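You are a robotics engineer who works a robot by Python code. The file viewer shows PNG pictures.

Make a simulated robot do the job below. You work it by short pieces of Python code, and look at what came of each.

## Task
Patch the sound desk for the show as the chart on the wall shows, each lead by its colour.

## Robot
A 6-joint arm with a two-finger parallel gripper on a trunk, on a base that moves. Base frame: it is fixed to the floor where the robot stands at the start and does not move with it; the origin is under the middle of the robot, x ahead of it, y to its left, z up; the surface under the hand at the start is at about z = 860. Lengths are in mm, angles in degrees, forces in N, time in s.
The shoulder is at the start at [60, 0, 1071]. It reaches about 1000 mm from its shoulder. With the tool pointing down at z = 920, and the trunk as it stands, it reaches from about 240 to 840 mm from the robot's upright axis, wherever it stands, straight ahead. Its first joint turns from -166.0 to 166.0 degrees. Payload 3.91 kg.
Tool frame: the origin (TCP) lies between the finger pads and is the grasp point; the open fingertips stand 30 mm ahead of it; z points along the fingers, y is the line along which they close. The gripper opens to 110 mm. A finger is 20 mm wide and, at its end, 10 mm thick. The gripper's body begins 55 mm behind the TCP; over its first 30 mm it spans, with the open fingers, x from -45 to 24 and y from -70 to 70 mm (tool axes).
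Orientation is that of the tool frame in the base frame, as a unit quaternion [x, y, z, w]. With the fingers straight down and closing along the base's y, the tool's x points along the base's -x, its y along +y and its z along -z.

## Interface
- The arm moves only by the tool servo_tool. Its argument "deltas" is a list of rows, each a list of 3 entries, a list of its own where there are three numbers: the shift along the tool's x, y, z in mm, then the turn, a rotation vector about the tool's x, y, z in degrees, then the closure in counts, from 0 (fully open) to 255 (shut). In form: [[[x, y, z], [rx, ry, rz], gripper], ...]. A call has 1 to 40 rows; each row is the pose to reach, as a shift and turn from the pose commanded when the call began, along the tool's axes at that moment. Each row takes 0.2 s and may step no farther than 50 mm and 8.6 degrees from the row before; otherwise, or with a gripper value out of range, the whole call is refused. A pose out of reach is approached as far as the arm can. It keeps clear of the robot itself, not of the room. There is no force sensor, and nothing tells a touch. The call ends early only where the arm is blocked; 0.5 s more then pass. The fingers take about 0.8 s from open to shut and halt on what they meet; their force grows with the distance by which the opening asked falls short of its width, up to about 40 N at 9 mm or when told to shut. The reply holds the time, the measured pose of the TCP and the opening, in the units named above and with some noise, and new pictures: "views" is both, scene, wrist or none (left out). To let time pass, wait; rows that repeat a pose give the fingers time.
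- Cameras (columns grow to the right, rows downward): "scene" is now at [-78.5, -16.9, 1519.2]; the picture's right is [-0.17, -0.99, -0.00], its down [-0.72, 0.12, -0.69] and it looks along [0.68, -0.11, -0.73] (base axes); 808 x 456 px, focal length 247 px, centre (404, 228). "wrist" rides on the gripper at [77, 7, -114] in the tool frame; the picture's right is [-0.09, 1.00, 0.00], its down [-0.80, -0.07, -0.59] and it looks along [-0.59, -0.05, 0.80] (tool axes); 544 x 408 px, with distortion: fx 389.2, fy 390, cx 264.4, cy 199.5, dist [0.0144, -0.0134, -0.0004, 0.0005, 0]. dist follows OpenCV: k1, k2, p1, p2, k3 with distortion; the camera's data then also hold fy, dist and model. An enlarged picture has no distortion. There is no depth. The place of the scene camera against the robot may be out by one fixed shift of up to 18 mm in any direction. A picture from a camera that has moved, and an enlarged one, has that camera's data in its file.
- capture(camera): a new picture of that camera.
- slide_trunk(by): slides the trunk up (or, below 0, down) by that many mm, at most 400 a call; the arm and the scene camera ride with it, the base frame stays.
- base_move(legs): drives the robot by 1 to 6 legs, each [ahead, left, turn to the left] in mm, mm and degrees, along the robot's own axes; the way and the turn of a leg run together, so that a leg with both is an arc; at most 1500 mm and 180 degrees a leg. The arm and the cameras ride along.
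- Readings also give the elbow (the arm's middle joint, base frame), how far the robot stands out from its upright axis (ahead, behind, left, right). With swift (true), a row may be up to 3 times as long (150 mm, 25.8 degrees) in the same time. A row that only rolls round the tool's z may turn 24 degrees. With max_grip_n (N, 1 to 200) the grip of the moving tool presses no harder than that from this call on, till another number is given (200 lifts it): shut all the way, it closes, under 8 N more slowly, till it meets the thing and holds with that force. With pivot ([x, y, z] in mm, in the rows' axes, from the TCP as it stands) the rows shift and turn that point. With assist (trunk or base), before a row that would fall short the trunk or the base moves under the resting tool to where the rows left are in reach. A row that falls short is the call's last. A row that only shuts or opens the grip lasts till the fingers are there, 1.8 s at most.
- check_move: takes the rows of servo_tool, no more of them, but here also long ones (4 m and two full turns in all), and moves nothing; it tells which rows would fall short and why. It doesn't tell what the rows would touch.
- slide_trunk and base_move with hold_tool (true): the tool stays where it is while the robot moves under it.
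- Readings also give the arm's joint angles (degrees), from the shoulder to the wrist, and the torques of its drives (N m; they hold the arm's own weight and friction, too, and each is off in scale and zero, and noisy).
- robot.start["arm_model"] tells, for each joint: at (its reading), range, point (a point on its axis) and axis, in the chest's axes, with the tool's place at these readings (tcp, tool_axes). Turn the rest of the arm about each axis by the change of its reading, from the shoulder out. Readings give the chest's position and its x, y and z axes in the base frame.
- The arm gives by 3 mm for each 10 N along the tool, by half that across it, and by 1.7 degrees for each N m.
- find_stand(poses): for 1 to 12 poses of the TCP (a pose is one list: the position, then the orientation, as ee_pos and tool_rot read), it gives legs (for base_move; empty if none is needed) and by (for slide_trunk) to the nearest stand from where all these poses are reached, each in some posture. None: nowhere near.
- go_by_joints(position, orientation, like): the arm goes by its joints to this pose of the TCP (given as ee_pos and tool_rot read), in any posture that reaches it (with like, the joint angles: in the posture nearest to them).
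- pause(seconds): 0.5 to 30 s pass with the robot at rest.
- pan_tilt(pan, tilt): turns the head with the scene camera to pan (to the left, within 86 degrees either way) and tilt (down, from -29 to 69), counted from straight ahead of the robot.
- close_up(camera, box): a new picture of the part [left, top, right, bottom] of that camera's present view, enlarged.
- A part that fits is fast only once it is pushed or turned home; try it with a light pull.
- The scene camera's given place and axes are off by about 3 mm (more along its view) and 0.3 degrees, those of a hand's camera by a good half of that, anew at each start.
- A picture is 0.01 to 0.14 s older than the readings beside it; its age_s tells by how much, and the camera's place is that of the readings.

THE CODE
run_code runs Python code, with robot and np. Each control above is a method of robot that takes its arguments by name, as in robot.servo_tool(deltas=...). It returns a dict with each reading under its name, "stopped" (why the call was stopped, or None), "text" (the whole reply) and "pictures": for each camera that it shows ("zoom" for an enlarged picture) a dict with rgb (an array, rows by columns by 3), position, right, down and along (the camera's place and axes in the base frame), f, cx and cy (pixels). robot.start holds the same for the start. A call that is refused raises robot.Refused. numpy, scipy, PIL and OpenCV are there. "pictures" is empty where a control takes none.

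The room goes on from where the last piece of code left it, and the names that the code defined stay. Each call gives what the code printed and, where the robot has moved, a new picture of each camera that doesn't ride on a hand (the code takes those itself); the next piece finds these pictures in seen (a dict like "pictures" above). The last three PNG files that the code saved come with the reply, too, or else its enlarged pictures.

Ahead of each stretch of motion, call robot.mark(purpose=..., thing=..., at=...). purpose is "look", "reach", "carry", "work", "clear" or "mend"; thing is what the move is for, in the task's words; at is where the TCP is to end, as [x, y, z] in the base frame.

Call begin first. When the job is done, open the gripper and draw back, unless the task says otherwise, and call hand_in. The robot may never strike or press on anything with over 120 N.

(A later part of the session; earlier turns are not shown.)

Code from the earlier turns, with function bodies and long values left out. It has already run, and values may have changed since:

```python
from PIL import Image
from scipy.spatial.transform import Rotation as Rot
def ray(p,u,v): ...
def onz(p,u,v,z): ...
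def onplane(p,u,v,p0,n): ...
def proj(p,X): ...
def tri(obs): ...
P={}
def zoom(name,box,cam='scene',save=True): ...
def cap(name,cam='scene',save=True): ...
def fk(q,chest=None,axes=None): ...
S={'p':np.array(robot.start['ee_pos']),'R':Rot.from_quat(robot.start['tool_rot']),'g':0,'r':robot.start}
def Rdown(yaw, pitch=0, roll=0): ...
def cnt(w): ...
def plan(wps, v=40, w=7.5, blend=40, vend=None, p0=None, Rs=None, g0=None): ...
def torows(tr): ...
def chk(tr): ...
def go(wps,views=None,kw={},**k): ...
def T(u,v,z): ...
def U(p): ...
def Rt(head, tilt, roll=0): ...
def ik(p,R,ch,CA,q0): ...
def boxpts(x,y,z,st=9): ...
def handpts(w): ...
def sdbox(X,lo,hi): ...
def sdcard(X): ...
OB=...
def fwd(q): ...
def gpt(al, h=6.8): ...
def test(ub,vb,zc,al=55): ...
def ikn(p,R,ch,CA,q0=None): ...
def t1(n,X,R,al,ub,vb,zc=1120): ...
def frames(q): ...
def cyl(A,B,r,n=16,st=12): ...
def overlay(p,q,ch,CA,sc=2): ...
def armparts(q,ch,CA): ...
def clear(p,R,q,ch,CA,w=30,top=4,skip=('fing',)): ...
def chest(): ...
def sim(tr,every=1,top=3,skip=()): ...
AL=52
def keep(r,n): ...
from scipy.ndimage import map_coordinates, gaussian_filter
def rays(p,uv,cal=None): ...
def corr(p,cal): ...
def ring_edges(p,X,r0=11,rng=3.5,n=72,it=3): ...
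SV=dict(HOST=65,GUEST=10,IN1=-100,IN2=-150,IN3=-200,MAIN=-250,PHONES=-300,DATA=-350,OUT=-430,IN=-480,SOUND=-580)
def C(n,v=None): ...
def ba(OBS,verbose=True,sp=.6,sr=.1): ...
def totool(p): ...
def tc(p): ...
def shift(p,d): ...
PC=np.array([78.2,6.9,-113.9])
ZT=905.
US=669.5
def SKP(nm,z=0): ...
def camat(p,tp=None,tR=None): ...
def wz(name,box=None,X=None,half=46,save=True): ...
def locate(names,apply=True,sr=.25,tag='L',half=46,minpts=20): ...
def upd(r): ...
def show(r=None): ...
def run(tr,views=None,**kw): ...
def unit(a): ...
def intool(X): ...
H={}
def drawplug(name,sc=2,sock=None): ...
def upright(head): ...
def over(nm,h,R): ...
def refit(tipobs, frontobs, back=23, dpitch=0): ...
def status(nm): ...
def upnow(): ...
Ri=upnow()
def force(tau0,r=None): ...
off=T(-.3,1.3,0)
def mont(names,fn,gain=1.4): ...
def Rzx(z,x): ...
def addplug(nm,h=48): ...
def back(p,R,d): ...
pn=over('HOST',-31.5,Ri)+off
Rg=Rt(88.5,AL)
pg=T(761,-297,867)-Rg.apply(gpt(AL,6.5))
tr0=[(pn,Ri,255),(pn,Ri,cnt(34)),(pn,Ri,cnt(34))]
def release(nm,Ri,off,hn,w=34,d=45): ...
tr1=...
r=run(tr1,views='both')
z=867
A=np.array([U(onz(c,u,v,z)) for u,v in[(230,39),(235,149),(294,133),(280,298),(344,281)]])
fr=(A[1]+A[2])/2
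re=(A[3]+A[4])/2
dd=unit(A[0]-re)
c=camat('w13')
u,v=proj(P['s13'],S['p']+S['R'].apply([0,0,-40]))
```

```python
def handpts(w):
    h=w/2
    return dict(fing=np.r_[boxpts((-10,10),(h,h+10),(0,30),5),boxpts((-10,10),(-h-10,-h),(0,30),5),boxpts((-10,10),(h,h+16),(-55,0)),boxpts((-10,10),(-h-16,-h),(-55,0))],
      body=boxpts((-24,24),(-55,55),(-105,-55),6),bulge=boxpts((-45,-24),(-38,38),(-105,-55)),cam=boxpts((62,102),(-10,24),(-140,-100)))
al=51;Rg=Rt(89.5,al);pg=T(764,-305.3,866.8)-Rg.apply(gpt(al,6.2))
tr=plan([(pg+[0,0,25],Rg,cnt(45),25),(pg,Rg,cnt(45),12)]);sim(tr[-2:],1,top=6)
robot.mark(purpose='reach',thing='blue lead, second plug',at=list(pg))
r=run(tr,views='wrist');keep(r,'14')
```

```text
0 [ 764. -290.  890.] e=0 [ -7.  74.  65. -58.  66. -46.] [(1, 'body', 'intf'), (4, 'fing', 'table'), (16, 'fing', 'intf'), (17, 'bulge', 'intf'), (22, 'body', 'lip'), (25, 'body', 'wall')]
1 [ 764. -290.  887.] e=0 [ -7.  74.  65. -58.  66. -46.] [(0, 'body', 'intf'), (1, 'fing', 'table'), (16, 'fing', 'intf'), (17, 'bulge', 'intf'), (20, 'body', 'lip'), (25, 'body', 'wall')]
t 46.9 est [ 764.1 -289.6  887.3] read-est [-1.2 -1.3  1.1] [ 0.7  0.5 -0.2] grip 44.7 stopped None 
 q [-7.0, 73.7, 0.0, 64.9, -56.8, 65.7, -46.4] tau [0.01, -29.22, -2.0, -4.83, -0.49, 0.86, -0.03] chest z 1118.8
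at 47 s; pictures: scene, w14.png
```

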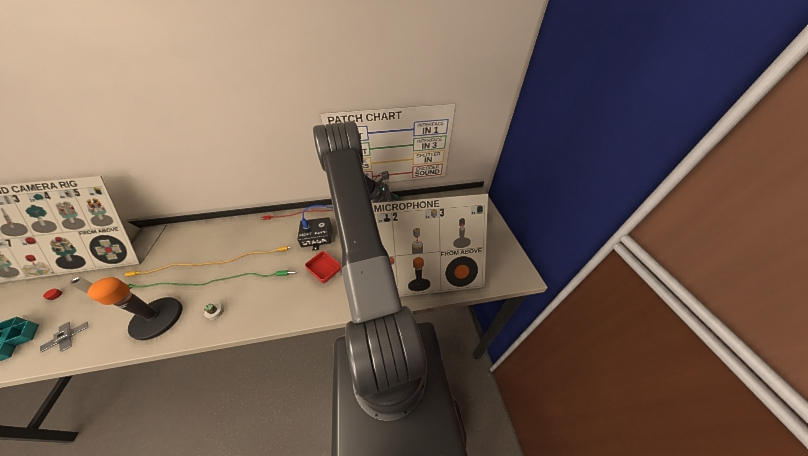

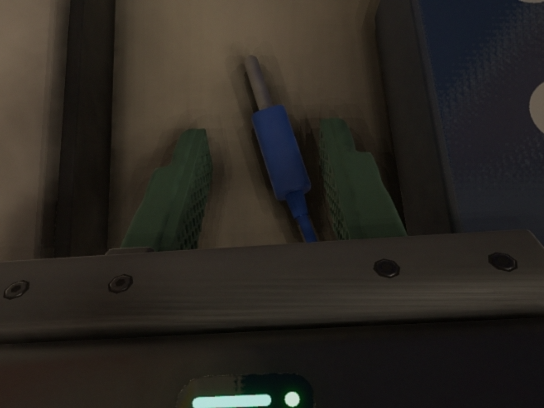

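```python
wz('w14a',[200,40,330,215],save=False)
r=run([(S['p'],S['R'],200),(S['p'],S['R'],255)],views='wrist');keep(r,'15')
wz('w15a',[215,45,315,120],save=False);wz('w15b',[215,135,315,210],save=False);mont(['w15a','w15b'],'m.png',2.2)
```

```text
t 47.9 est [ 764.1 -289.6  887.3] read-est [-1.3 -0.9  1.3] [ 0.8  0.2 -0.3] grip 13.8 stopped None 
 q [-7.0, 73.7, 0.0, 64.9, -56.8, 65.7, -46.2] tau [0.04, -30.42, -1.96, -5.3, -0.98, 0.58, 0.03] chest z 1118.8
at 48 s; pictures: scene, w15.png, m.png
```

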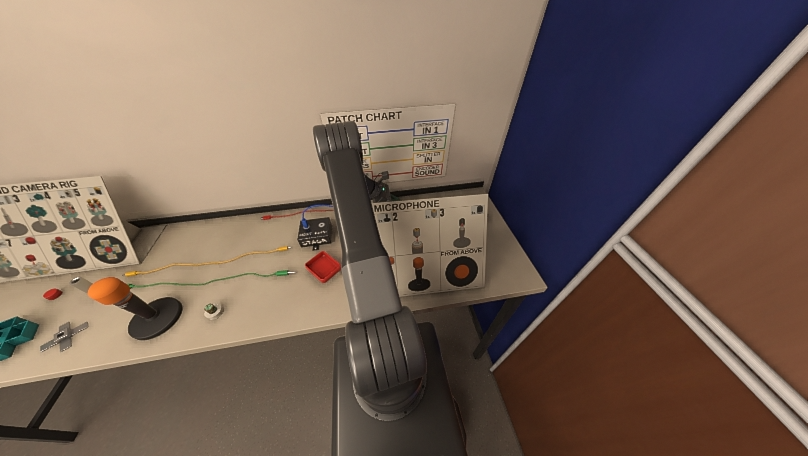

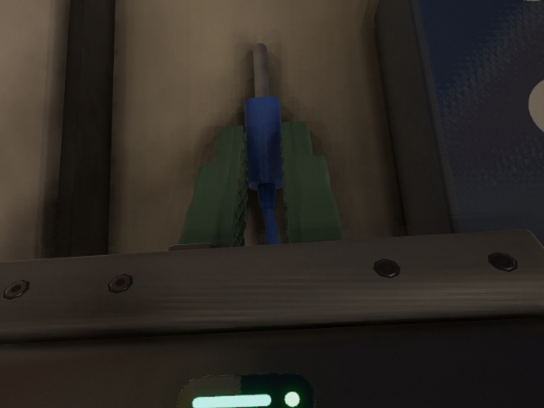

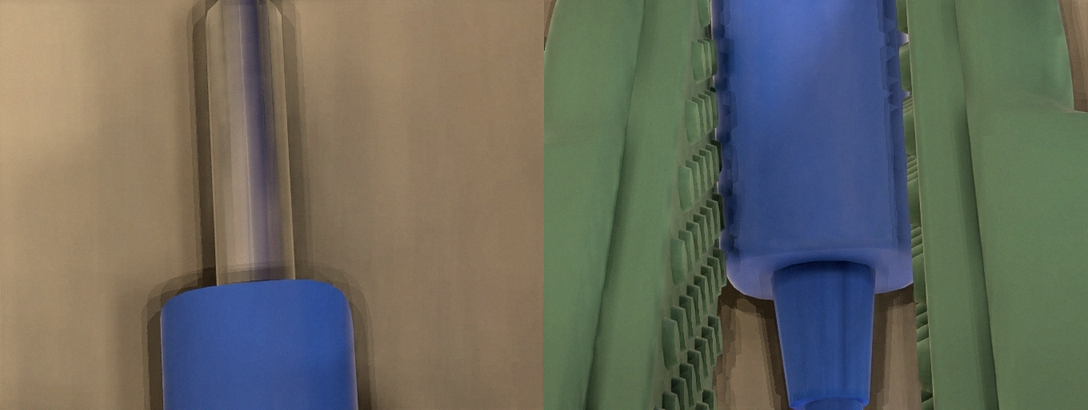

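```python
def chroma(im,col):
    a=im.astype(float);s=a.sum(2)+20
    return dict(blue=(a[...,2]-a[...,0])/s,red=(a[...,0]-a[...,1]*.5-a[...,2]*.5)/s,yellow=(a[...,0]*.5+a[...,1]*.5-a[...,2])/s,green=(a[...,1]-a[...,0]*.5-a[...,2]*.5)/s)[col]
def edges(nm,row,l,r_,half=8,win=10):
    a=P[nm]['rgb'][row-half:row+half+1].astype(float).mean(0);g=np.linalg.norm(np.gradient(gaussian_filter(a,(0.7,0)),axis=0),axis=1);out=[]
    for c0 in(l,r_):
        j=c0-win+g[c0-win:c0+win+1].argmax();w=g[j-2:j+3]-g[j-2:j+3].min();out.append((w@np.arange(j-2,j+3))/w.sum())
    return out
wz('w15c',[215,70,315,145],save=False);wz('w15d',[215,25,315,100],save=False)
for nm,rows,l,r_ in[('w12q',(255,270),167,355),('w11a',(255,270),167,355),('w15c',(200,230,255,270),164,356),('w8b',(130,230,310),214,290),('w15a',(60,130,230,260),212,290)]:
    for row in rows:
        e=edges(nm,row,l,r_,half=4);print(nm,row,np.round(e,1),round(e[1]-e[0],2),round(P[nm]['f'],1))
mont(['w15d','w15c'],'m.png',2.2)
```

```text
w12q 255 [164.8 354.6] 189.84 2120.0
w12q 270 [165.5 355.7] 190.23 2120.0
w11a 255 [165.3 354.8] 189.49 2120.0
w11a 270 [165.7 355.8] 190.13 2120.0
w15c 200 [160.3 353. ] 192.68 2120.0
w15c 230 [161.4 354.9] 193.54 2120.0
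w15c 255 [162.3 356.7] 194.42 2120.0
w15c 270 [162.9 357.8] 194.88 2120.0
w8b 130 [210.  279.2] 69.19 2120.0
w8b 230 [214.3 279.2] 64.92 2120.0
w8b 310 [218.2 296.5] 78.29 2120.0
w15a 60 [206.7 283.1] 76.4 2120.0
w15a 130 [209.5 286.9] 77.45 2120.0
w15a 230 [213.9 292.2] 78.29 2120.0
w15a 260 [215.1 293.9] 78.78 2120.0
at 48 s; pictures: m.png
```

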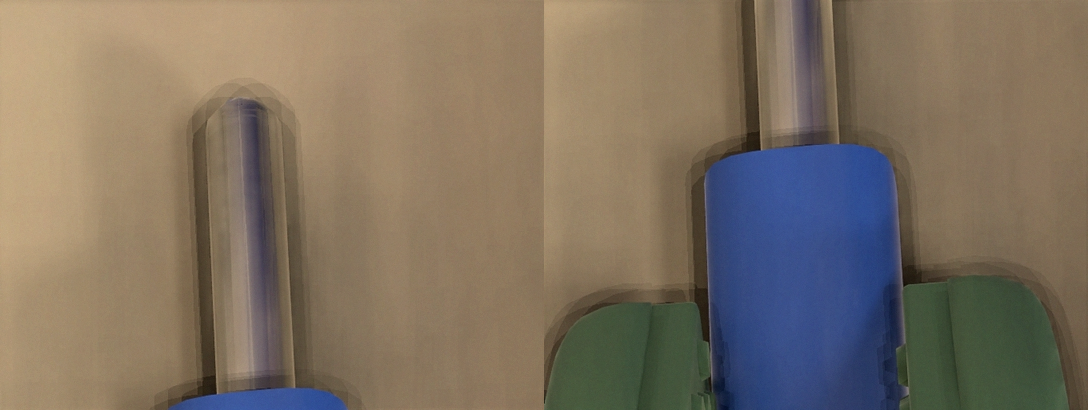

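```python
def frame(al):
    a=np.radians(al);return np.array([np.cos(a),0,np.sin(a)]),np.array([np.sin(a),0,-np.cos(a)])
CN=np.array([-10,0,30.])
def sco(nm,u,v,al,h):
    d,up=frame(al);X=onplane(tc(nm),u,v,CN+up*h,up);return round(float((X-CN)@d),2),round(float(X[1]),2)
print('first grasp')
for h in(5.55,):
    a=[sco('w8b',246,57,52-.4,h),sco('w8b',262,347,52-.4,h+7.5),sco('w7b',278,310,52,h+7.5),sco('w7b',278,361,52,h-7.5)];print(h,a,a[0][0]-a[1][0],a[1][0]-a[2][0])
print('second')
for h in(6,7,7.5,8,9):
    a=[sco('w15d',243,94,51,h),sco('w15a',257,283,51,h+7.5),sco('w15b',276,247,51,h+7.5),sco('w15b',276,298,51,h-7.5)];print(h,a,round(a[0][0]-a[1][0],2),round(a[1][0]-a[2][0],2))
def width(nm,row,l,r_,al,h,half=4):
    e=edges(nm,row,l,r_,half);a=sco(nm,e[0],row,al,h);b=sco(nm,e[1],row,al,h);return round(b[1]-a[1],2),round((a[1]+b[1])/2,2),round((a[0]+b[0])/2,1)
print('w first',width('w12q',270,166,355,52,5.55),width('w8b',310,218,296,51.6,5.55),width('w8b',150,211,286,51.6,5.55))
for h in(6,7.5,9): print(h,width('w15c',255,162,356,51,h),width('w15c',200,160,353,51,h),width('w15a',230,214,292,51,h),width('w15a',60,207,283,51,h))
```

```text
first grasp
5.55 [(50.8, 0.42), (20.1, 0.64), (-15.69, -0.11), (-15.36, -1.07)] 30.699999999999996 35.79
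second
6 [(56.98, 0.57), (25.26, 0.58), (-10.8, 0.02), (-10.31, -0.93)] 31.72 36.06
7 [(56.24, 0.61), (24.7, 0.62), (-11.11, 0.07), (-10.6, -0.88)] 31.54 35.81
7.5 [(55.87, 0.63), (24.42, 0.64), (-11.27, 0.09), (-10.74, -0.85)] 31.45 35.69
8 [(55.5, 0.65), (24.14, 0.67), (-11.42, 0.11), (-10.88, -0.83)] 31.36 35.56
9 [(54.76, 0.69), (23.58, 0.71), (-11.74, 0.16), (-11.17, -0.78)] 31.18 35.32
w first (15.07, -0.1, 19.1) (6.27, 0.11, 27.4) (5.47, -0.22, 42.1)
6 (15.35, -0.08, 20.1) (15.32, -0.05, 24.9) (6.31, 0.18, 34.2) (6.3, 0.35, 49.9)
7.5 (15.2, -0.01, 19.3) (15.18, 0.02, 24.1) (6.25, 0.25, 33.3) (6.23, 0.41, 48.9)
9 (15.05, 0.06, 18.6) (15.02, 0.09, 23.3) (6.18, 0.32, 32.4) (6.18, 0.48, 47.8)
at 48 s; pictures: none, as the robot has not moved
```

```python
def sethold(al,h,sF,yF,yT,pitch=0,**k):
    d,up=frame(al);H.update(k);F=CN+up*h+d*sF+[0,yF,0];d2,_=frame(al-pitch)
    H['F']=F;H['d']=unit(d2*H['l']+[0,yT-yF,0])
sethold(51,7.6,24.3,.05,.45,pitch=.6,l=30,L=36.5,D=15,e=6.3);drawplug('w15d')
def upright(head):
    R=Rt(head,-38);a=R.apply(H['d']);ax=np.cross(a,[0,0,-1]);return Rot.from_rotvec(unit(ax)*np.arcsin(np.linalg.norm(ax)))*R
Ri=upright(90);ph=over('IN1',11,Ri);print(U(ph))
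tr=plan([(T(765,-280,935),Rt(89.5,48),255,25),(T(755,-175,1010),Rt(90,5),255,30),(ph+[0,0,28]+T(14,-4,0),Ri,255,30),(ph,Ri,255,15)]);sim(tr,2,top=3);chk(tr)
```

```text
[ 669.  -119.5  987.1]
0 [ 764. -288.  894.] e=0 [ -7.  73.  65. -57.  66. -46.] [(5, 'body', 'intf'), (7, 'fing', 'table'), (17, 'bulge', 'intf')]
2 [ 764. -276.  932.] e=0 [ -8.  68.  66. -52.  66. -51.] [(25, 'body', 'wall'), (30, 'wr6', 'wall'), (37, 'bulge', 'intf')]
4 [ 762. -244.  961.] e=0 [ -9.  62.  65. -37.  63. -61.] [(28, 'body', 'wall'), (35, 'wr6', 'wall'), (45, 'bulge', 'wall')]
6 [ 758. -208.  987.] e=0 [ -8.  58.  64. -20.  63. -72.] [(32, 'body', 'wall'), (42, 'wr6', 'wall'), (49, 'bulge', 'wall')]
8 [ 751. -175. 1008.] e=0 [ -7.  54.  62.  -4.  64. -82.] [(39, 'body', 'wall'), (55, 'wr6', 'wall'), (56, 'bulge', 'wall')]
10 [ 729. -156. 1012.] e=0 [ -4.  51.  65.  12.  64. -92.] [(61, 'body', 'wall'), (76, 'fing', 'intf'), (78, 'bulge', 'wall')]
12 [ 705. -139. 1014.] e=0 [  -0.   50.   68.   29.   65. -103.] [(77, 'fing', 'intf'), (85, 'body', 'wall'), (89, 'fend', 'wall')]
14 [ 683. -125. 1010.] e=0 [   3.   50.   71.   42.   68. -113.] [(75, 'fing', 'intf'), (99, 'fend', 'wall'), (103, 'body', 'card')]
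16 [ 671. -120.  991.] e=0 [   3.   51.   73.   44.   66. -116.] [(56, 'fing', 'intf'), (86, 'body', 'card'), (97, 'cam', 'intf')]
17 [ 669. -119.  987.] e=0 [   3.   51.   74.   44.   66. -117.] [(52, 'fing', 'intf'), (83, 'body', 'card'), (94, 'cam', 'intf')]
every row is in reach
at 48 s; pictures: scene, w15d.png
```

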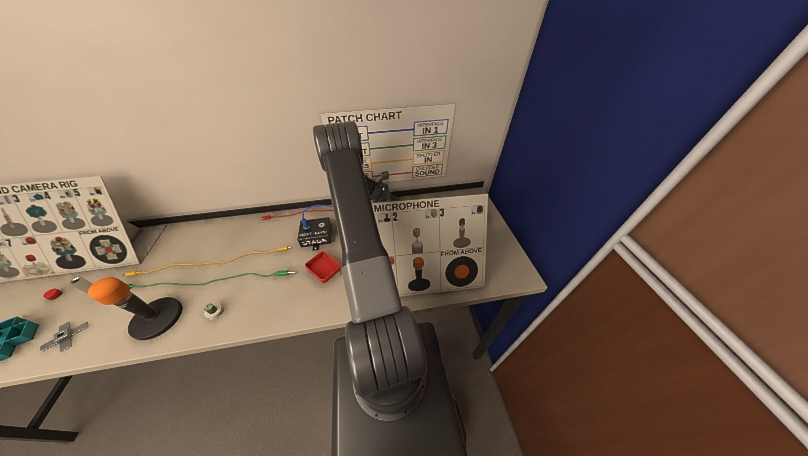

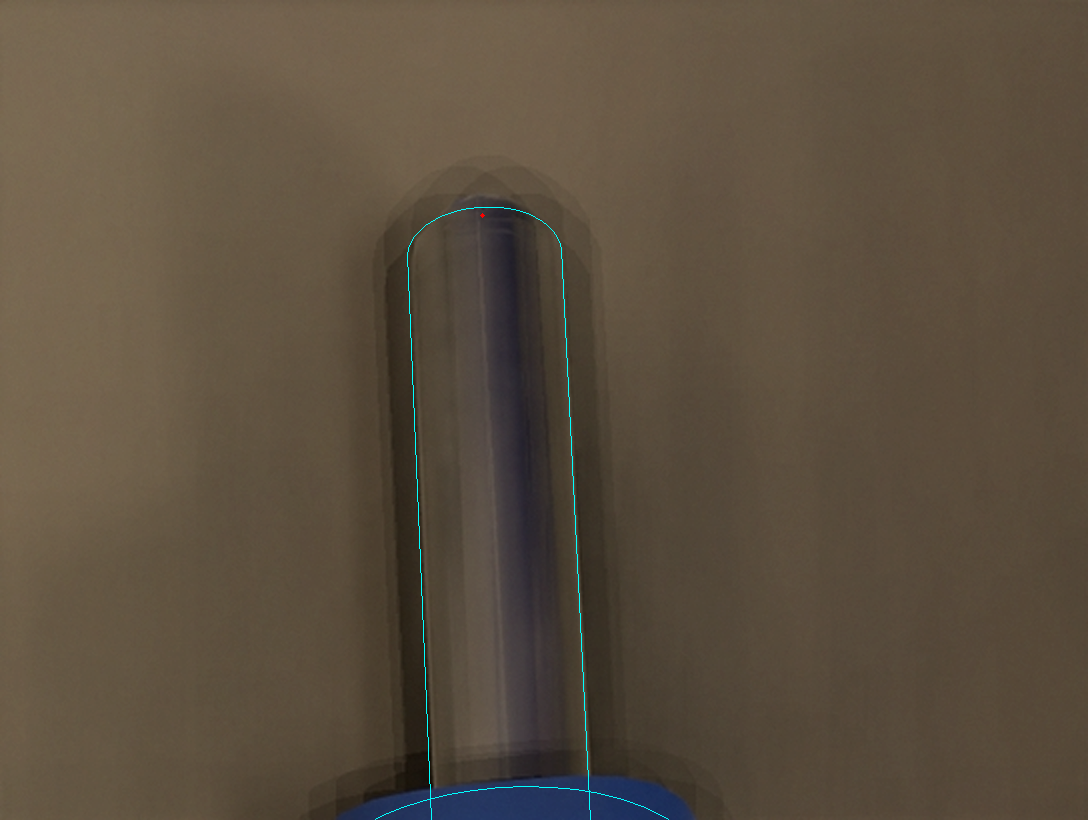

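```python
sethold(51,7.6,24.6,.05,.45,pitch=.6)
Ri=upright(90);ph=over('IN1',11,Ri)
tr=plan([(T(765,-280,935),Rt(89.5,48),255,25),(T(755,-175,1010),Rt(90,5),255,30),(ph+[0,0,28]+T(14,-4,0),Ri,255,30),(ph,Ri,255,15)])
robot.mark(purpose='carry',thing='blue lead to INTERFACE IN 1',at=list(ph))
r=run(tr,views='both');keep(r,'16');tau0=r['joint torques']
locate(['IN1'],half=50);status('IN1')
wz('w16a',[215,5,315,80]);drawplug('w16a',sock='IN1');wz('w16d',[215,25,315,100],save=False);mont(['w15d','w16d'],'m.png',2)
```

```text
t 52.0 est [ 669.  -119.5  987.4] read-est [ 0.7 -2.1  3.7] [ 0.3  0.2 -0.4] grip 13.8 stopped None 
 q [3.2, 50.6, 0.0, 73.5, 44.5, 65.9, -116.0] tau [0.33, -25.09, -1.99, -6.69, -0.06, 0.25, 0.0] chest z 1118.8
  IN1 seen at [-1.82, -2.51] r 10.85 n 62
locate d [1.75 0.29 2.09] rot [-0.2   0.02 -0.  ] sd [0.26 0.28 0.33 0.18 0.16 0.25] rms mm 0.046
tip - socket [ 1.73  0.04 13.02] lean deg [-0.02 -0.2 ] F [11.39  0.05 44.33] d [63.74  1.33 77.04]
at 52 s; pictures: scene, w16.png, w16a.png, m.png
```

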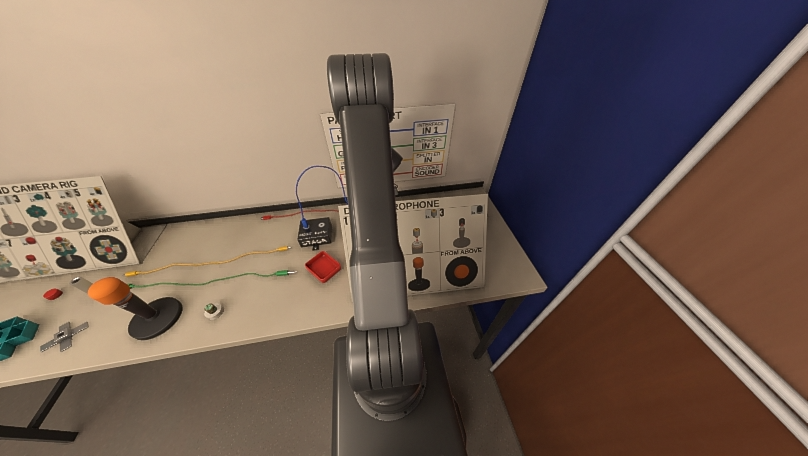

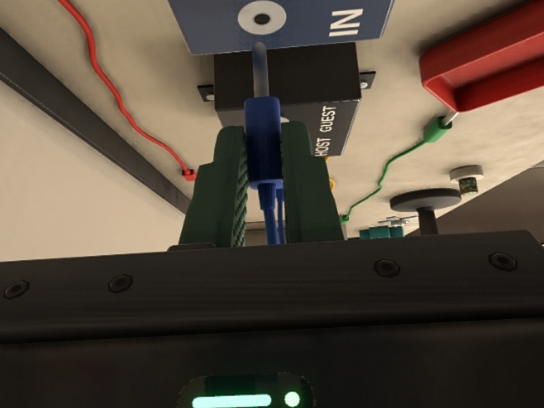

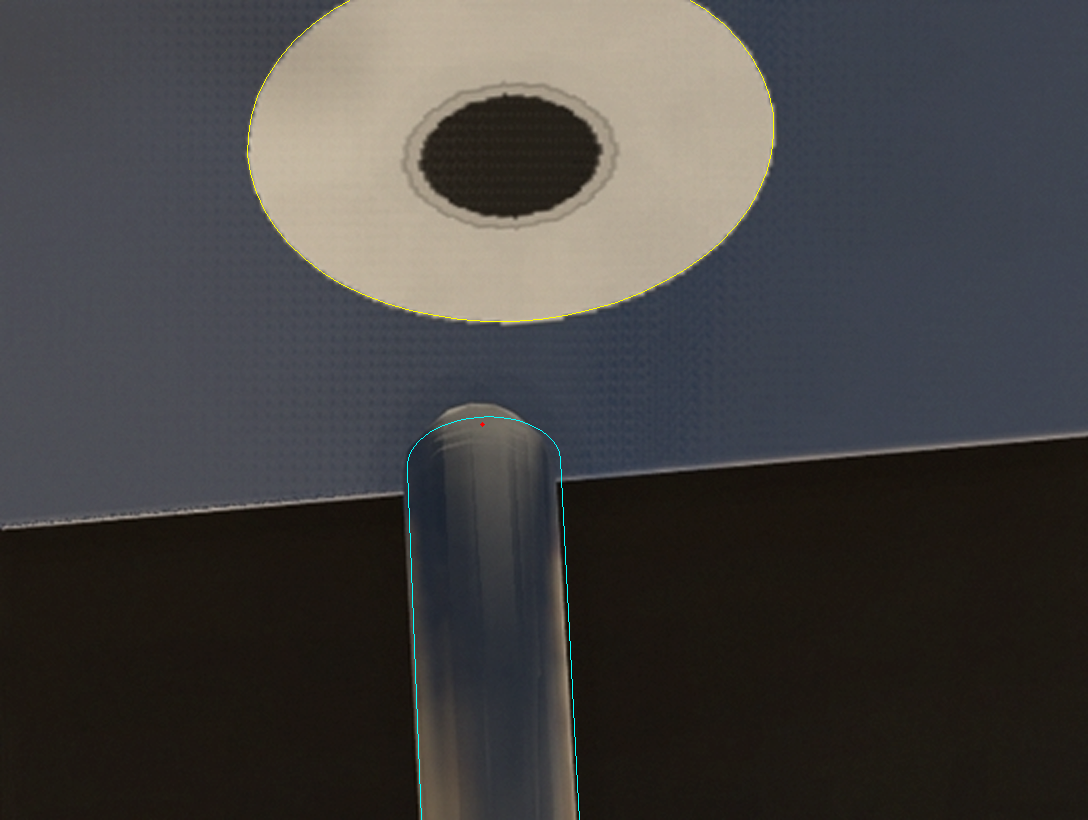

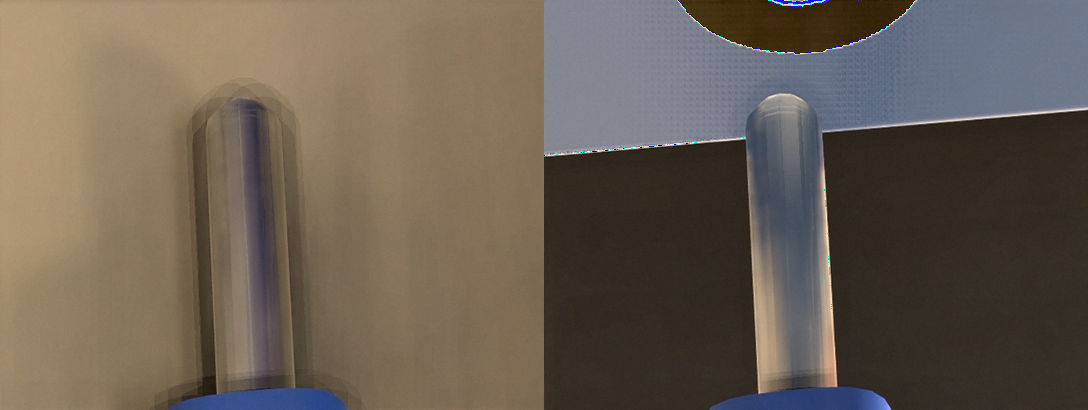

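```python
def mont(names,fn,gain=1.4):
    Image.fromarray(np.clip(np.concatenate([P[n]['rgb'] for n in names],1).astype(float)*gain,0,255).astype(np.uint8)).save(fn)
def peek(nm,half=50):
    sv=(S['p'].copy(),S['R'])
    try: locate([nm],half=half);status(nm)
    except Exception as e: print('no ring fit')
    drawplug('L'+nm,sock=nm);S['p'],S['R']=sv
sethold(51,7.6,24.6,0,.28,pitch=.6);Ri=upnow();off=np.zeros(3)
robot.mark(purpose='work',thing='blue plug into INTERFACE IN 1',at=list(over('IN1',-H['l'],Ri)))
r=run([(over('IN1',h,Ri),Ri,255) for h in(8,3.5,0,-3,-6.5,-10)]);force(tau0);peek('IN1')
```

```text
t 53.7 est [ 669.1 -119.5  966.4] read-est [-1.3 -2.2  0.6] [ 0.7 -0.  -0.4] grip 13.8 stopped None 
 q [3.5, 52.9, 0.0, 73.9, 45.8, 64.4, -118.5] tau [-0.04, -24.93, -1.93, -6.0, 0.05, 0.33, 0.01] chest z 1118.8
force on hand (u,v,z) [ 0.41 -0.91  1.17] res [ 0.16 -0.58  0.18  0.04 -0.04 -0.  ]
  IN1 seen at [0.05, -0.32] r 10.94 n 66
locate d [-0.25 -0.52  0.46] rot [ 0.07 -0.14  0.  ] sd [0.18 0.28 0.29 0.15 0.14 0.25] rms mm 0.043
tip - socket [-0.07 -0.42 -9.51] lean deg [0.14 0.07] F [11.39  0.   44.33] d [63.74  0.93 77.05]
at 54 s; pictures: scene, LIN1.png
```

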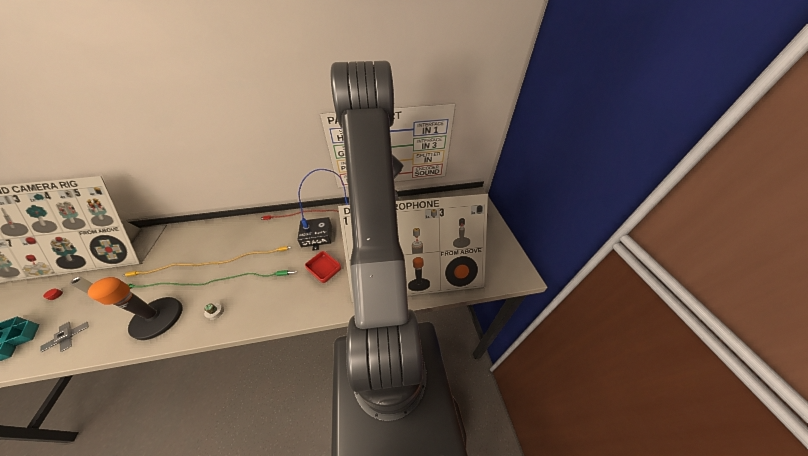

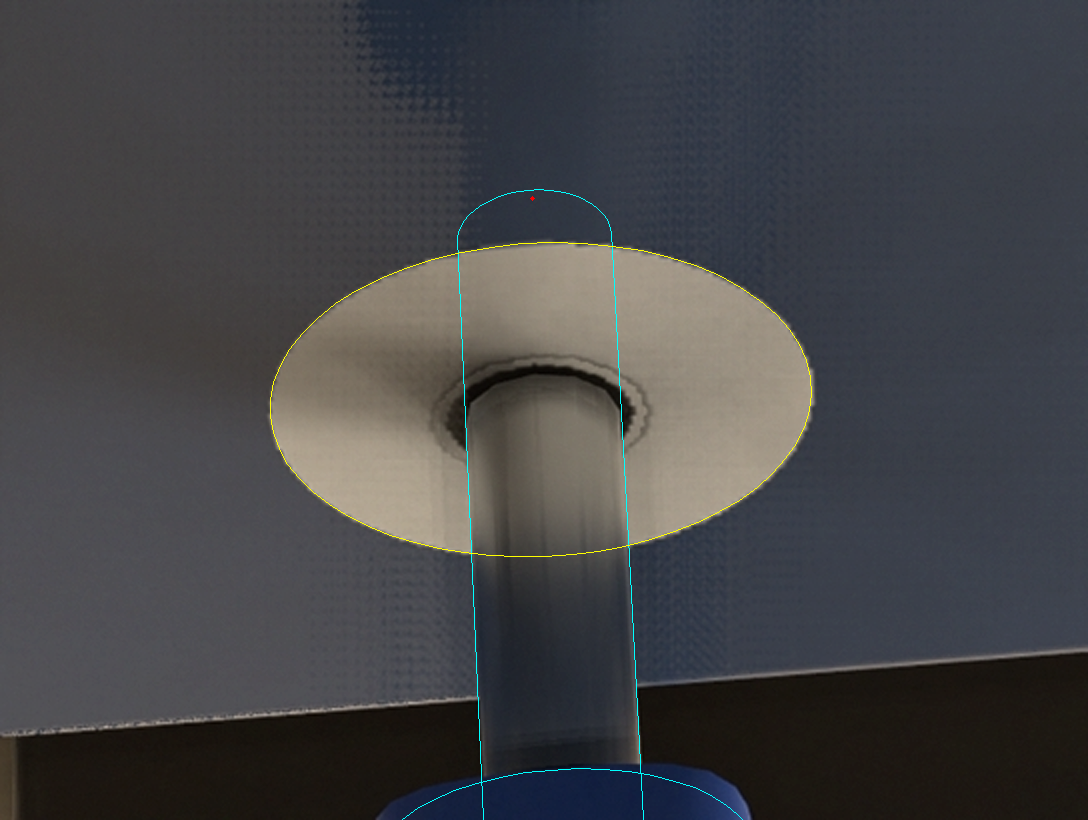

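```python
off=T(0,-.3,0)
r=run([(over('IN1',h,Ri)+off,Ri,255) for h in(-15,-20,-25,-29,-32,-35,-37.5,-37.5)]);force(tau0);wz('w17p',[215,60,315,135],save=False)
r=run([(over('IN1',h,Ri)+off,Ri,255) for h in(-32,-27.3)]);force(tau0);wz('w17q',[215,60,315,135],save=False);mont(['w17p','w17q'],'m.png')
```

```text
t 55.3 est [ 669.1 -119.8  938.9] read-est [-0.  -2.4  8.5] [ 1.5  0.1 -0.3] grip 13.8 stopped None 
 q [3.9, 55.5, 0.0, 73.3, 47.0, 63.6, -120.5] tau [0.29, -12.73, -2.03, -0.41, -2.05, -0.95, 0.0] chest z 1118.8
force on hand (u,v,z) [ 2.13 -0.46 22.87] res [ 0.37 -0.5   0.27  0.07 -0.03 -0.1 ]
t 56.0 est [ 669.1 -119.8  949.1] read-est [-1.5 -0.7 -2.2] [ 0.6  0.1 -0.7] grip 13.8 stopped None 
 q [3.5, 54.9, 0.0, 73.8, 46.2, 63.1, -119.7] tau [-0.45, -29.48, -1.97, -5.71, 0.38, 1.32, 0.08] chest z 1117.4
force on hand (u,v,z) [ 3.04 -0.95 -5.26] res [-0.05 -2.29  0.49  0.04 -0.12  0.01]
at 56 s; pictures: scene, m.png
```

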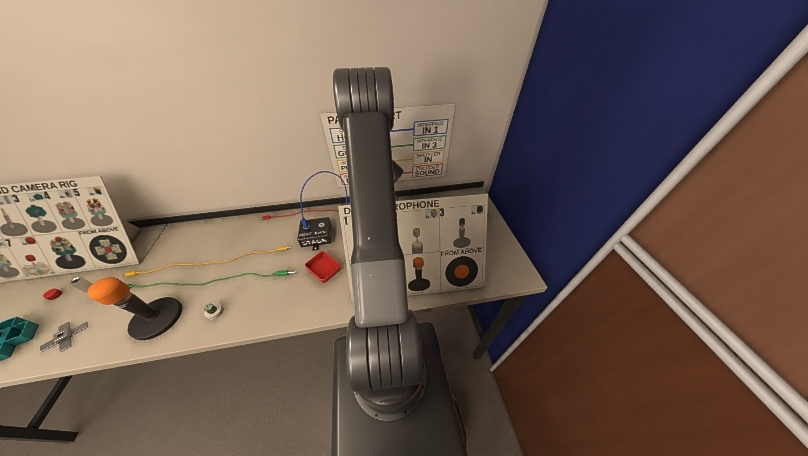

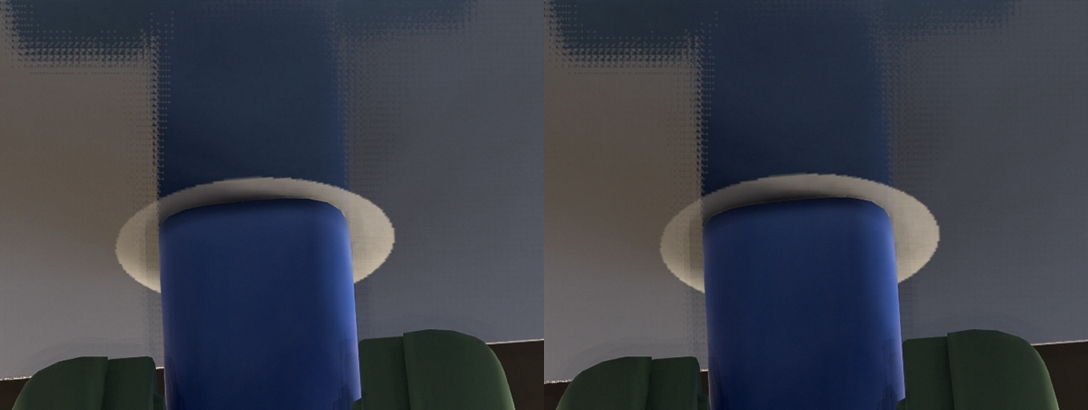

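```python
release('IN1',Ri,off,-31);addplug('IN1')
locate(['IN2'])
zoom('s18a',[260,150,380,260]);zoom('s18b',[100,235,340,310])
```

```text
t 58.2 est [ 668.8 -148.5  990.1] read-est [-1.  -1.5  0. ] [ 0.9  0.1 -0.4] grip 33.6 stopped None 
 q [6.5, 51.1, 0.0, 72.8, 44.1, 68.2, -118.0] tau [0.02, -25.98, -1.94, -6.66, -0.04, 0.4, 0.05] chest z 1117.7
  IN2 seen at [-0.0, 0.0] r 11.0 n 0
Traceback (most recent call last):
  File "code49", line 2, in <module>
    locate(['IN2'])
    ~~~~~~^^^^^^^^^
  File "code25", line 29, in locate
    s=least_squares(f,np.zeros(6));sd=np.sqrt(np.diag(np.linalg.inv(s.jac.T@s.jac)))
  File "code25", line 28, in f
    return np.r_[np.concatenate(res),x[:3]/3,x[3:]/sr]
                 ~~~~~~~~~~~~~~^^^^^
ValueError: need at least one array to concatenate
at 58 s; pictures: scene, wrelIN1.png
```

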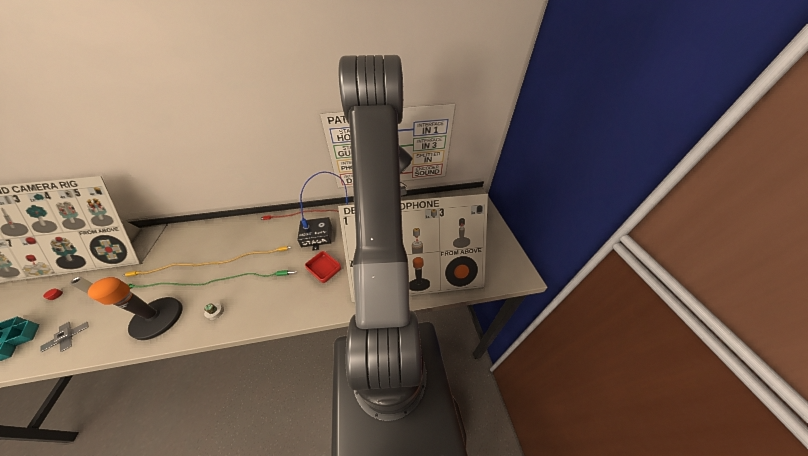

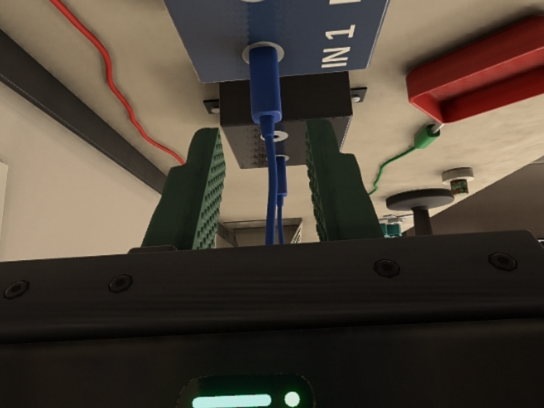

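```python
zoom('s18a',[260,150,380,260]);zoom('s18b',[100,235,340,310]);zoom('s18c',[255,232,345,288])
```

```text
at 58 s; pictures: s18a.png, s18b.png, s18c.png
```

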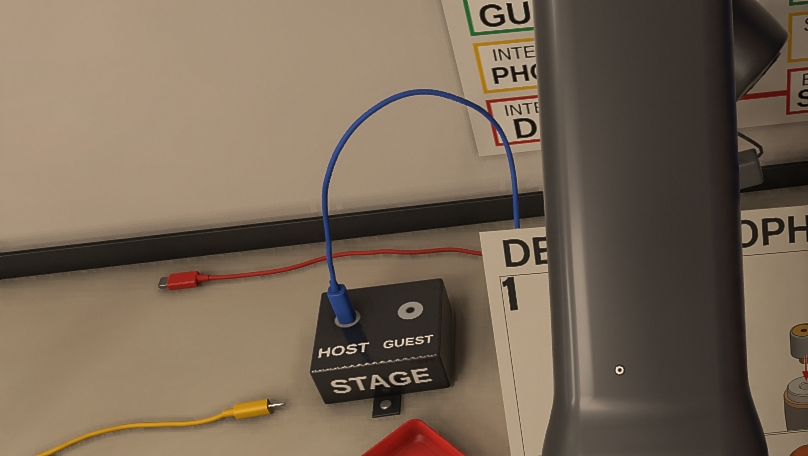

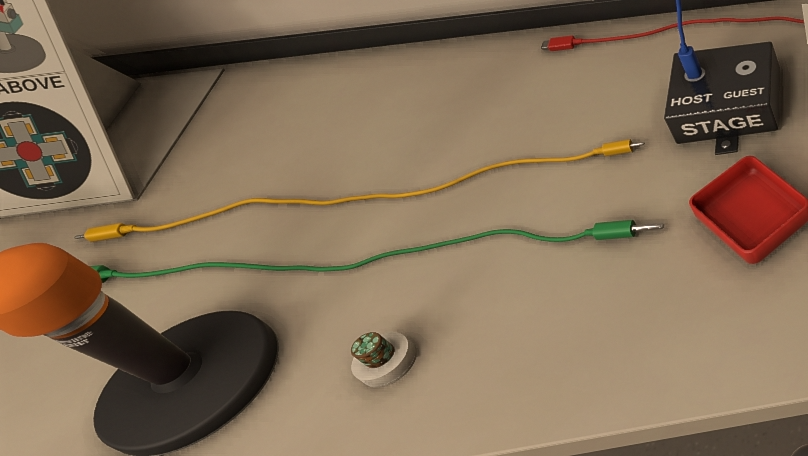

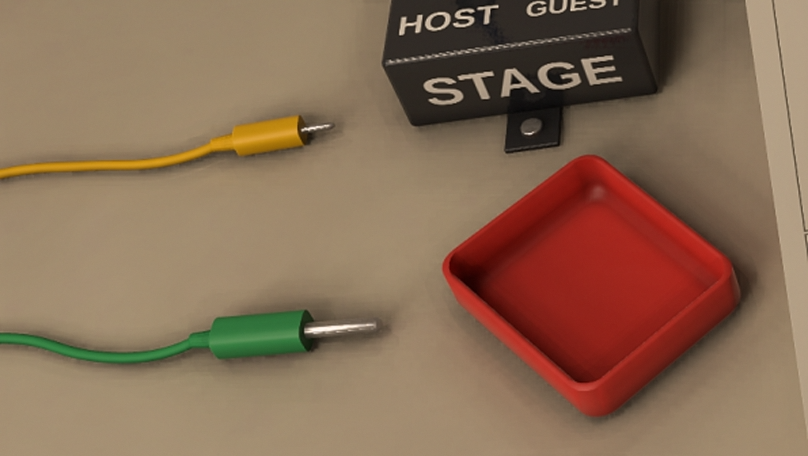

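```python
a=P['s18a'];SO=SKP('GUEST')-onz(a,410,310,ZT);print('scene offset',U(SO))
def sz(nm,u,v,z): return U(onz(P[nm],u,v,z)+SO)
arch=np.array([U(onplane(shift(a,SO),u,v,T(US,0,0),T(1,0,0))) for u,v in[(333,283),(327,235),(325,190),(335,148),(365,112),(420,92),(470,103),(500,130),(514,175),(517,228)]]);print(arch)
print('greenR',sz('s18c',381,326,867.5),sz('s18c',307,331,867.5),sz('s18c',212,338,867.5))
print('yellowR',sz('s18c',334,126,866),sz('s18c',302,130,866),sz('s18c',233,139,866))
print('yellowL',sz('s18b',75,237,866),sz('s18b',86,235,866),sz('s18b',124,230,866))
print('redL',sz('s18b',541,45,864),sz('s18b',577,41,864))
def dens(A,st=8): return np.concatenate([np.linspace(A[i],A[i+1],max(2,int(np.linalg.norm(A[i+1]-A[i])/st))) for i in range(len(A)-1)])
CAB={'blue':dens(np.r_[arch,[[US,-100,955]]])}
from scipy.spatial import cKDTree
def clear(p,R,q,ch,CA,w=30,top=4,skip=('fing',)):
    out=[];parts={k:U(p+R.apply(v)) for k,v in handpts(w).items()}
    parts.update({k:U(v) for k,v in armparts(q,ch,CA).items()})
    for k,X in parts.items():
        if k in skip: continue
        for o,(lo,hi) in OB.items(): out.append((round(sdbox(X,lo,hi).min()),k,o))
        out.append((round(sdcard(X).min()),k,'card'))
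        for o,A in CAB.items(): out.append((round(cKDTree(A).query(X)[0].min()-2),k,'~'+o))
    seen_=set();res=[]
    for c in sorted(out):
        if c[2] not in seen_: seen_.add(c[2]);res.append(c)
    return res[:top]
Rg=Rt(88,52);G=(sz('s18c',307,331,867.5)*15+sz('s18c',212,338,867.5)*23)/38;pg=T(*G)-Rg.apply(gpt(52,6.7))
tr=plan([(T(630,-165,1025),Rt(90,-28),cnt(36)),(T(592,-110,1045),Rt(90,-8),cnt(36)),(T(575,0,1040),Rt(90,12),cnt(36)),(T(525,125,1000),Rt(88,44),cnt(36)),(pg+[0,0,65],Rg,cnt(36),25)],v=42,w=8)
sim(tr,1);sim([(pg,Rg,cnt(36))],top=5);chk(tr)
```

```text
scene offset [ 0.   4.9 -0. ]
[[ 669.5   64.4  948.2]
 [ 669.5   53.7 1001.8]
 [ 669.5   41.8 1047.7]
 [ 669.5   23.  1086.4]
 [ 669.5   -7.2 1115.7]
 [ 669.5  -50.4 1128.3]
 [ 669.5  -84.3 1114.5]
 [ 669.5 -101.9 1087.4]
 [ 669.5 -105.2 1042.4]
 [ 669.5  -98.3  986.2]]
greenR [498.5  89.1 867.5] [501.3 118.5 867.5] [504.5 156.1 867.5]
yellowR [611.6 122.6 866. ] [611.7 136.3 866. ] [611.7 165.7 866. ]
yellowL [587.  656.6 866. ] [587.7 647.4 866. ] [587.6 613.8 866. ]
redL [792.7 266.5 864. ] [792.5 225.1 864. ]
0 [ 662. -151.  996.] e=0 [   6.   49.   74.   41.   67. -116.] [(27, 'fing', '~blue'), (31, 'fing', 'pIN1'), (61, 'fing', 'intf')]
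1 [ 645. -157. 1011.] e=0 [   4.   45.   78.   36.   65. -113.] [(31, 'fing', '~blue'), (46, 'fing', 'pIN1'), (67, 'body', 'card')]
2 [ 625. -153. 1027.] e=0 [   1.   40.   82.   29.   61. -106.] [(33, 'bulge', '~blue'), (53, 'body', 'card'), (56, 'fing', 'pIN1')]
3 [ 610. -135. 1036.] e=0 [ -5.  37.  86.  21.  57. -97.] [(24, 'bulge', '~blue'), (42, 'body', 'card'), (62, 'fing', 'pIN1')]
4 [ 597. -112. 1042.] e=0 [-11.  35.  89.  12.  54. -86.] [(16, 'body', '~blue'), (32, 'body', 'card'), (69, 'fing', 'pIN1')]
5 [ 588.  -80. 1043.] e=0 [-18.  34.  91.   3.  54. -74.] [(24, 'body', 'card'), (25, 'body', '~blue'), (76, 'fing', 'pIN1')]
6 [ 581.  -42. 1042.] e=0 [-26.  36.  91.  -5.  56. -62.] [(31, 'body', '~blue'), (32, 'body', 'card'), (88, 'fing', 'pIN1')]
7 [ 574.   -5. 1038.] e=0 [-33.  38.  89. -11.  59. -51.] [(38, 'body', '~blue'), (57, 'cam', 'card'), (99, 'fing', 'pHOST')]
8 [ 564.   27. 1031.] e=0 [-38.  41.  87. -16.  65. -43.] [(48, 'body', '~blue'), (71, 'cam', 'card'), (89, 'fing', 'pHOST')]
9 [ 553.   56. 1022.] e=0 [-44.  45.  84. -20.  71. -36.] [(66, 'body', '~blue'), (90, 'fing', 'pHOST'), (90, 'fing', 'stage')]
10 [ 541.   85. 1013.] e=0 [-48.  50.  80. -22.  78. -31.] [(87, 'fing', 'stage'), (91, 'body', '~blue'), (96, 'fing', 'tray')]
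11 [ 530.  112. 1002.] e=0 [-52.  54.  76. -23.  85. -27.] [(86, 'fing', 'stage'), (95, 'fing', 'tray'), (109, 'fing', 'pHOST')]
12 [520. 132. 988.] e=0 [-54.  58.  72. -24.  90. -25.] [(81, 'fend', 'mic'), (85, 'fing', 'stage'), (93, 'fing', 'tray')]
13 [512. 145. 970.] e=0 [-56.  62.  70. -24.  92. -23.] [(55, 'fend', 'mic'), (83, 'fing', 'table'), (86, 'fing', 'stage')]
14 [506. 154. 957.] e=0 [-57.  65.  68. -24.  94. -22.] [(40, 'fend', 'mic'), (71, 'fing', 'table'), (87, 'fing', 'tray')]
15 [504. 157. 952.] e=0 [-58.  66.  67. -24.  94. -22.] [(36, 'fend', 'mic'), (66, 'fing', 'table'), (87, 'fing', 'tray')]
0 [504. 157. 887.] e=0 [-58.  72.  66. -24.  90. -20.] [(1, 'fing', 'table'), (37, 'fend', 'mic'), (50, 'bulge', 'caps'), (68, 'fing', 'tray'), (84, 'fing', 'stage')]
every row is in reach
at 58 s; pictures: scene
```

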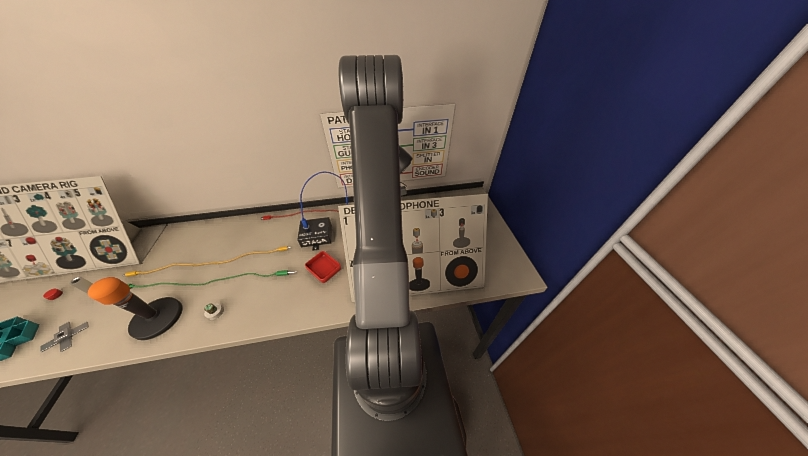

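```python
Rg=Rt(85,52);pg=T(*G)-Rg.apply(gpt(52,6.7))
tr=plan([(T(632,-165,1025),Rt(90,-28),cnt(36)),(T(597,-110,1050),Rt(90,-8),cnt(36)),(T(580,0,1045),Rt(90,12),cnt(36)),(T(527,125,1000),Rt(86,44),cnt(36)),(pg+[0,0,60],Rg,cnt(36),25)],v=42,w=8)
robot.mark(purpose='reach',thing='green lead, first plug',at=list(pg))
r=run(tr,views='both');keep(r,'19');wz('w19a',[190,100,350,260])
```

```text
t 62.4 est [504.6 157.  947.1] read-est [ 0.6 -0.7  5.9] [ 0.5  0.2 -0.1] grip 35.8 stopped None 
 q [-56.8, 65.8, 0.0, 66.0, -21.8, 95.6, -21.0] tau [0.37, -29.14, -1.95, -5.23, -1.06, 0.76, -0.02] chest z 1117.5
at 62 s; pictures: scene, w19.png, w19a.png
```

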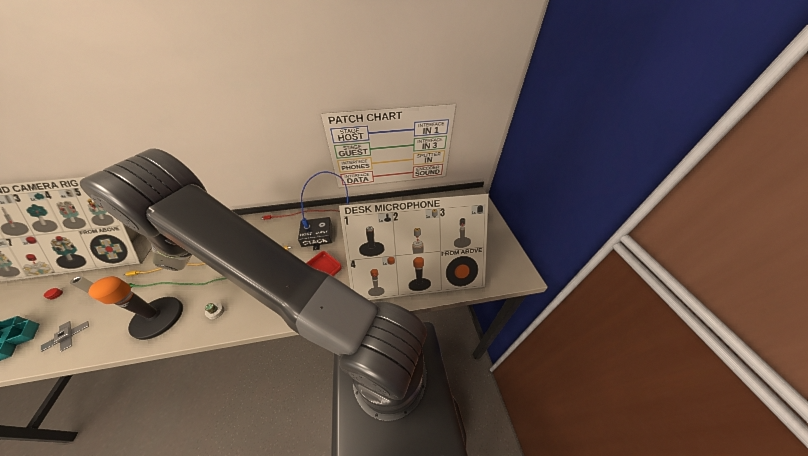

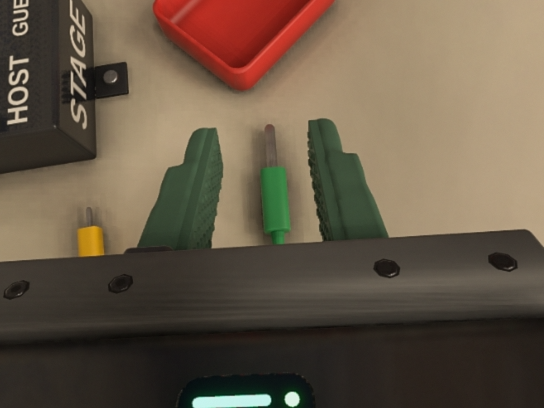

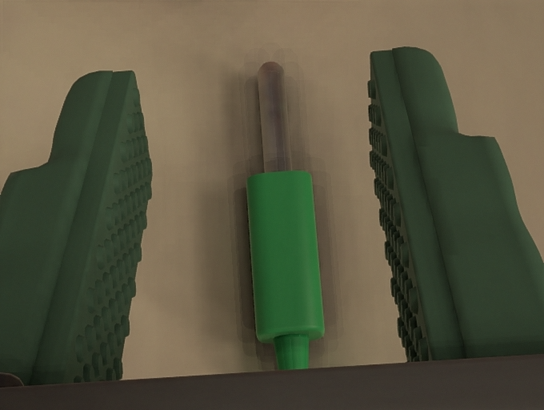

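```python
wz('w19b',[225,115,325,190],save=False);wz('w19c',[225,180,325,255],save=False);mont(['w19b','w19c'],'m.png',1.6);wz('w19y',[45,195,136,263])
def fkp(r=None):
    r=r or S['r'];_,t,Rm=fk(r['joint angles']);CA=np.array(r['chest axes']).T;return U(CA@t+r['chest position'])
print('fk',fkp(),'read',U(S['mp']),'cam',U(P['w19']['position']-S['R'].apply(PC)))
for n in('5','13','6','14'): print(n,'cam-derived',U(P['w'+n]['position']-P['w'+n]['tR'].apply(PC)),'est at the time',U(P['w'+n]['tp']))
```

```text
fk [505.6 156.6 951.2] read [505.2 156.3 953. ] cam [506.4 155.3 953. ]
5 cam-derived [759.7  -4.1 952.6] est at the time [759.9  -2.7 952.6]
13 cam-derived [ 758.7 -281.7  955.6] est at the time [ 761.4 -281.1  951.8]
6 cam-derived [762.1 -10.4 889.5] est at the time [764.6  -9.3 887.3]
14 cam-derived [ 765.9 -291.4  887.3] est at the time [ 764.1 -289.6  887.3]
at 62 s; pictures: m.png, w19y.png
```

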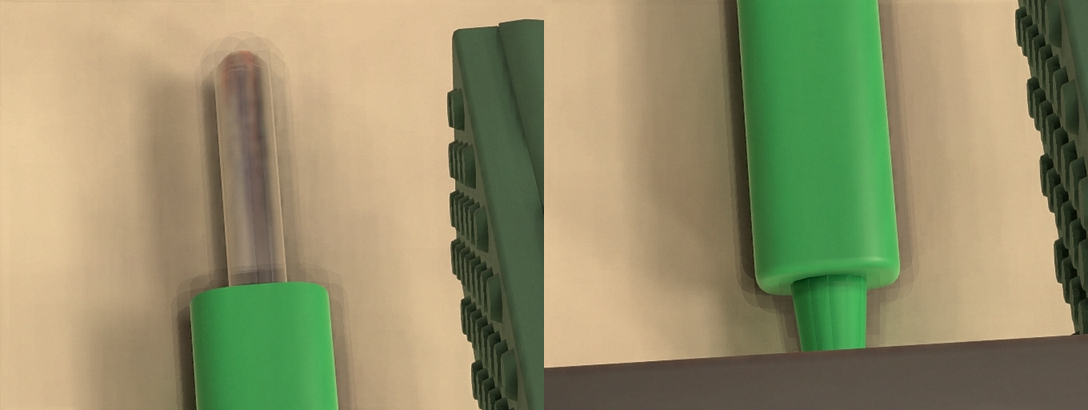

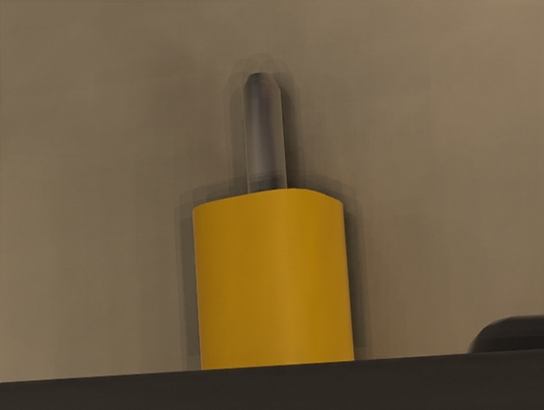

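```python
S['R']=Rot.from_rotvec(np.radians(T(.5,.15,-.2)))*S['R']
e1=edges('w19b',350,193,333,4);e2=edges('w19c',200,207,351,4)
for z in(949,951.4,954):
    tp=S['p'].copy();tp[2]=z;b,c=camat('w19b',tp),camat('w19c',tp)
    ap=onz(b,240,51,867.5);ft=onz(b,260,283,875);rt=onz(c,283,262,875)
    w1_=np.linalg.norm(onz(b,e1[0],350,867.5)-onz(b,e1[1],350,867.5));w2_=np.linalg.norm(onz(c,e2[0],200,867.5)-onz(c,e2[1],200,867.5))
    print(z,U(ap),U(ft),U(rt),'pin',round(np.linalg.norm((ap-ft)[:2]),2),'body',round(np.linalg.norm(ft-rt),2),'w',round(w1_,2),round(w2_,2))
tp=S['p'].copy();tp[2]=951.4;y=camat('w19y',tp)
for z in(866,866.5):
    print('yellow',U(onz(y,260,72,z)),U(onz(y,267,190,z+6)),'w',np.linalg.norm(onz(y,197,290,z)-onz(y,349,277,z)),'pin w',np.linalg.norm(onz(y,246,150,z)-onz(y,284,147,z)))
w=camat('w19',tp);print('stage corner',U(onz(w,95,158,860)),'screw',U(onz(w,111,78,863)))
```

```text
949 [497.8  94.  867.5] [499.8 123.8 875. ] [502.8 158.4 875. ] pin 29.86 body 34.78 w 14.86 14.85
951.4 [497.8  92.8 867.5] [499.8 122.9 875. ] [502.8 158.  875. ] pin 30.16 body 35.19 w 15.02 15.02
954 [497.7  91.6 867.5] [499.7 122.  875. ] [502.8 157.5 875. ] pin 30.49 body 35.63 w 15.2 15.2
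yellow [611.4 126.  866. ] [608.  139.8 872. ] w 15.057574456964769 pin w 3.8263536293689446
yellow [611.2 126.2 866.5] [607.8 139.9 872.5] w 15.022961912857014 pin w 3.817558067099186
stage corner [609.4  92.8 860. ] screw [595.4  39.7 863. ]
at 62 s; pictures: none, as the robot has not moved
```

```python
S['p'][2]=952.2;b,c=camat('w19b'),camat('w19c')
ft=U(onz(b,260,283,875));rt=U(onz(c,283,262,875));dd=unit(rt-ft);hd=np.degrees(np.arctan2(dd[1],dd[0]));print(ft,rt,hd)
G=ft+dd*23;G[2]=867.5;al=52;Rg=Rt(hd,al);pg=T(*G)-Rg.apply(gpt(al,6.7))
robot.mark(purpose='reach',thing='green lead, first plug',at=list(pg))
r=run(plan([(pg+[0,0,25],Rg,cnt(36),25),(pg,Rg,cnt(36),12)]))
r=run([(S['p'],S['R'],215),(S['p'],S['R'],255)],views='wrist');keep(r,'20')
wz('w20a',[215,45,315,120],save=False);wz('w20b',[215,135,315,210],save=False);wz('w20c',[215,70,315,145],save=False);mont(['w20a','w20b'],'m.png',1.6)
```

```text
[499.8 122.6 875. ] [502.8 157.8 875. ] 85.08542647453733
t 64.1 est [503.1 161.3 887.1] read-est [ 0.4  0.  -0.6] [ 0.6  0.2 -0. ] grip 35.8 stopped None 
 q [-57.2, 72.8, 0.0, 63.4, -21.4, 91.7, -19.2] tau [0.56, -30.16, -1.95, -4.73, -1.01, 0.75, 0.03] chest z 1117.5
t 65.0 est [503.1 161.3 887.1] read-est [ 0.8 -0.1 -0.2] [ 0.5  0.3 -0.2] grip 13.6 stopped None 
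 q [-57.2, 72.8, 0.0, 63.3, -21.4, 91.9, -19.3] tau [0.41, -29.68, -2.01, -4.64, -0.88, 0.78, -0.02] chest z 1117.5
at 65 s; pictures: scene, w20.png, m.png
```

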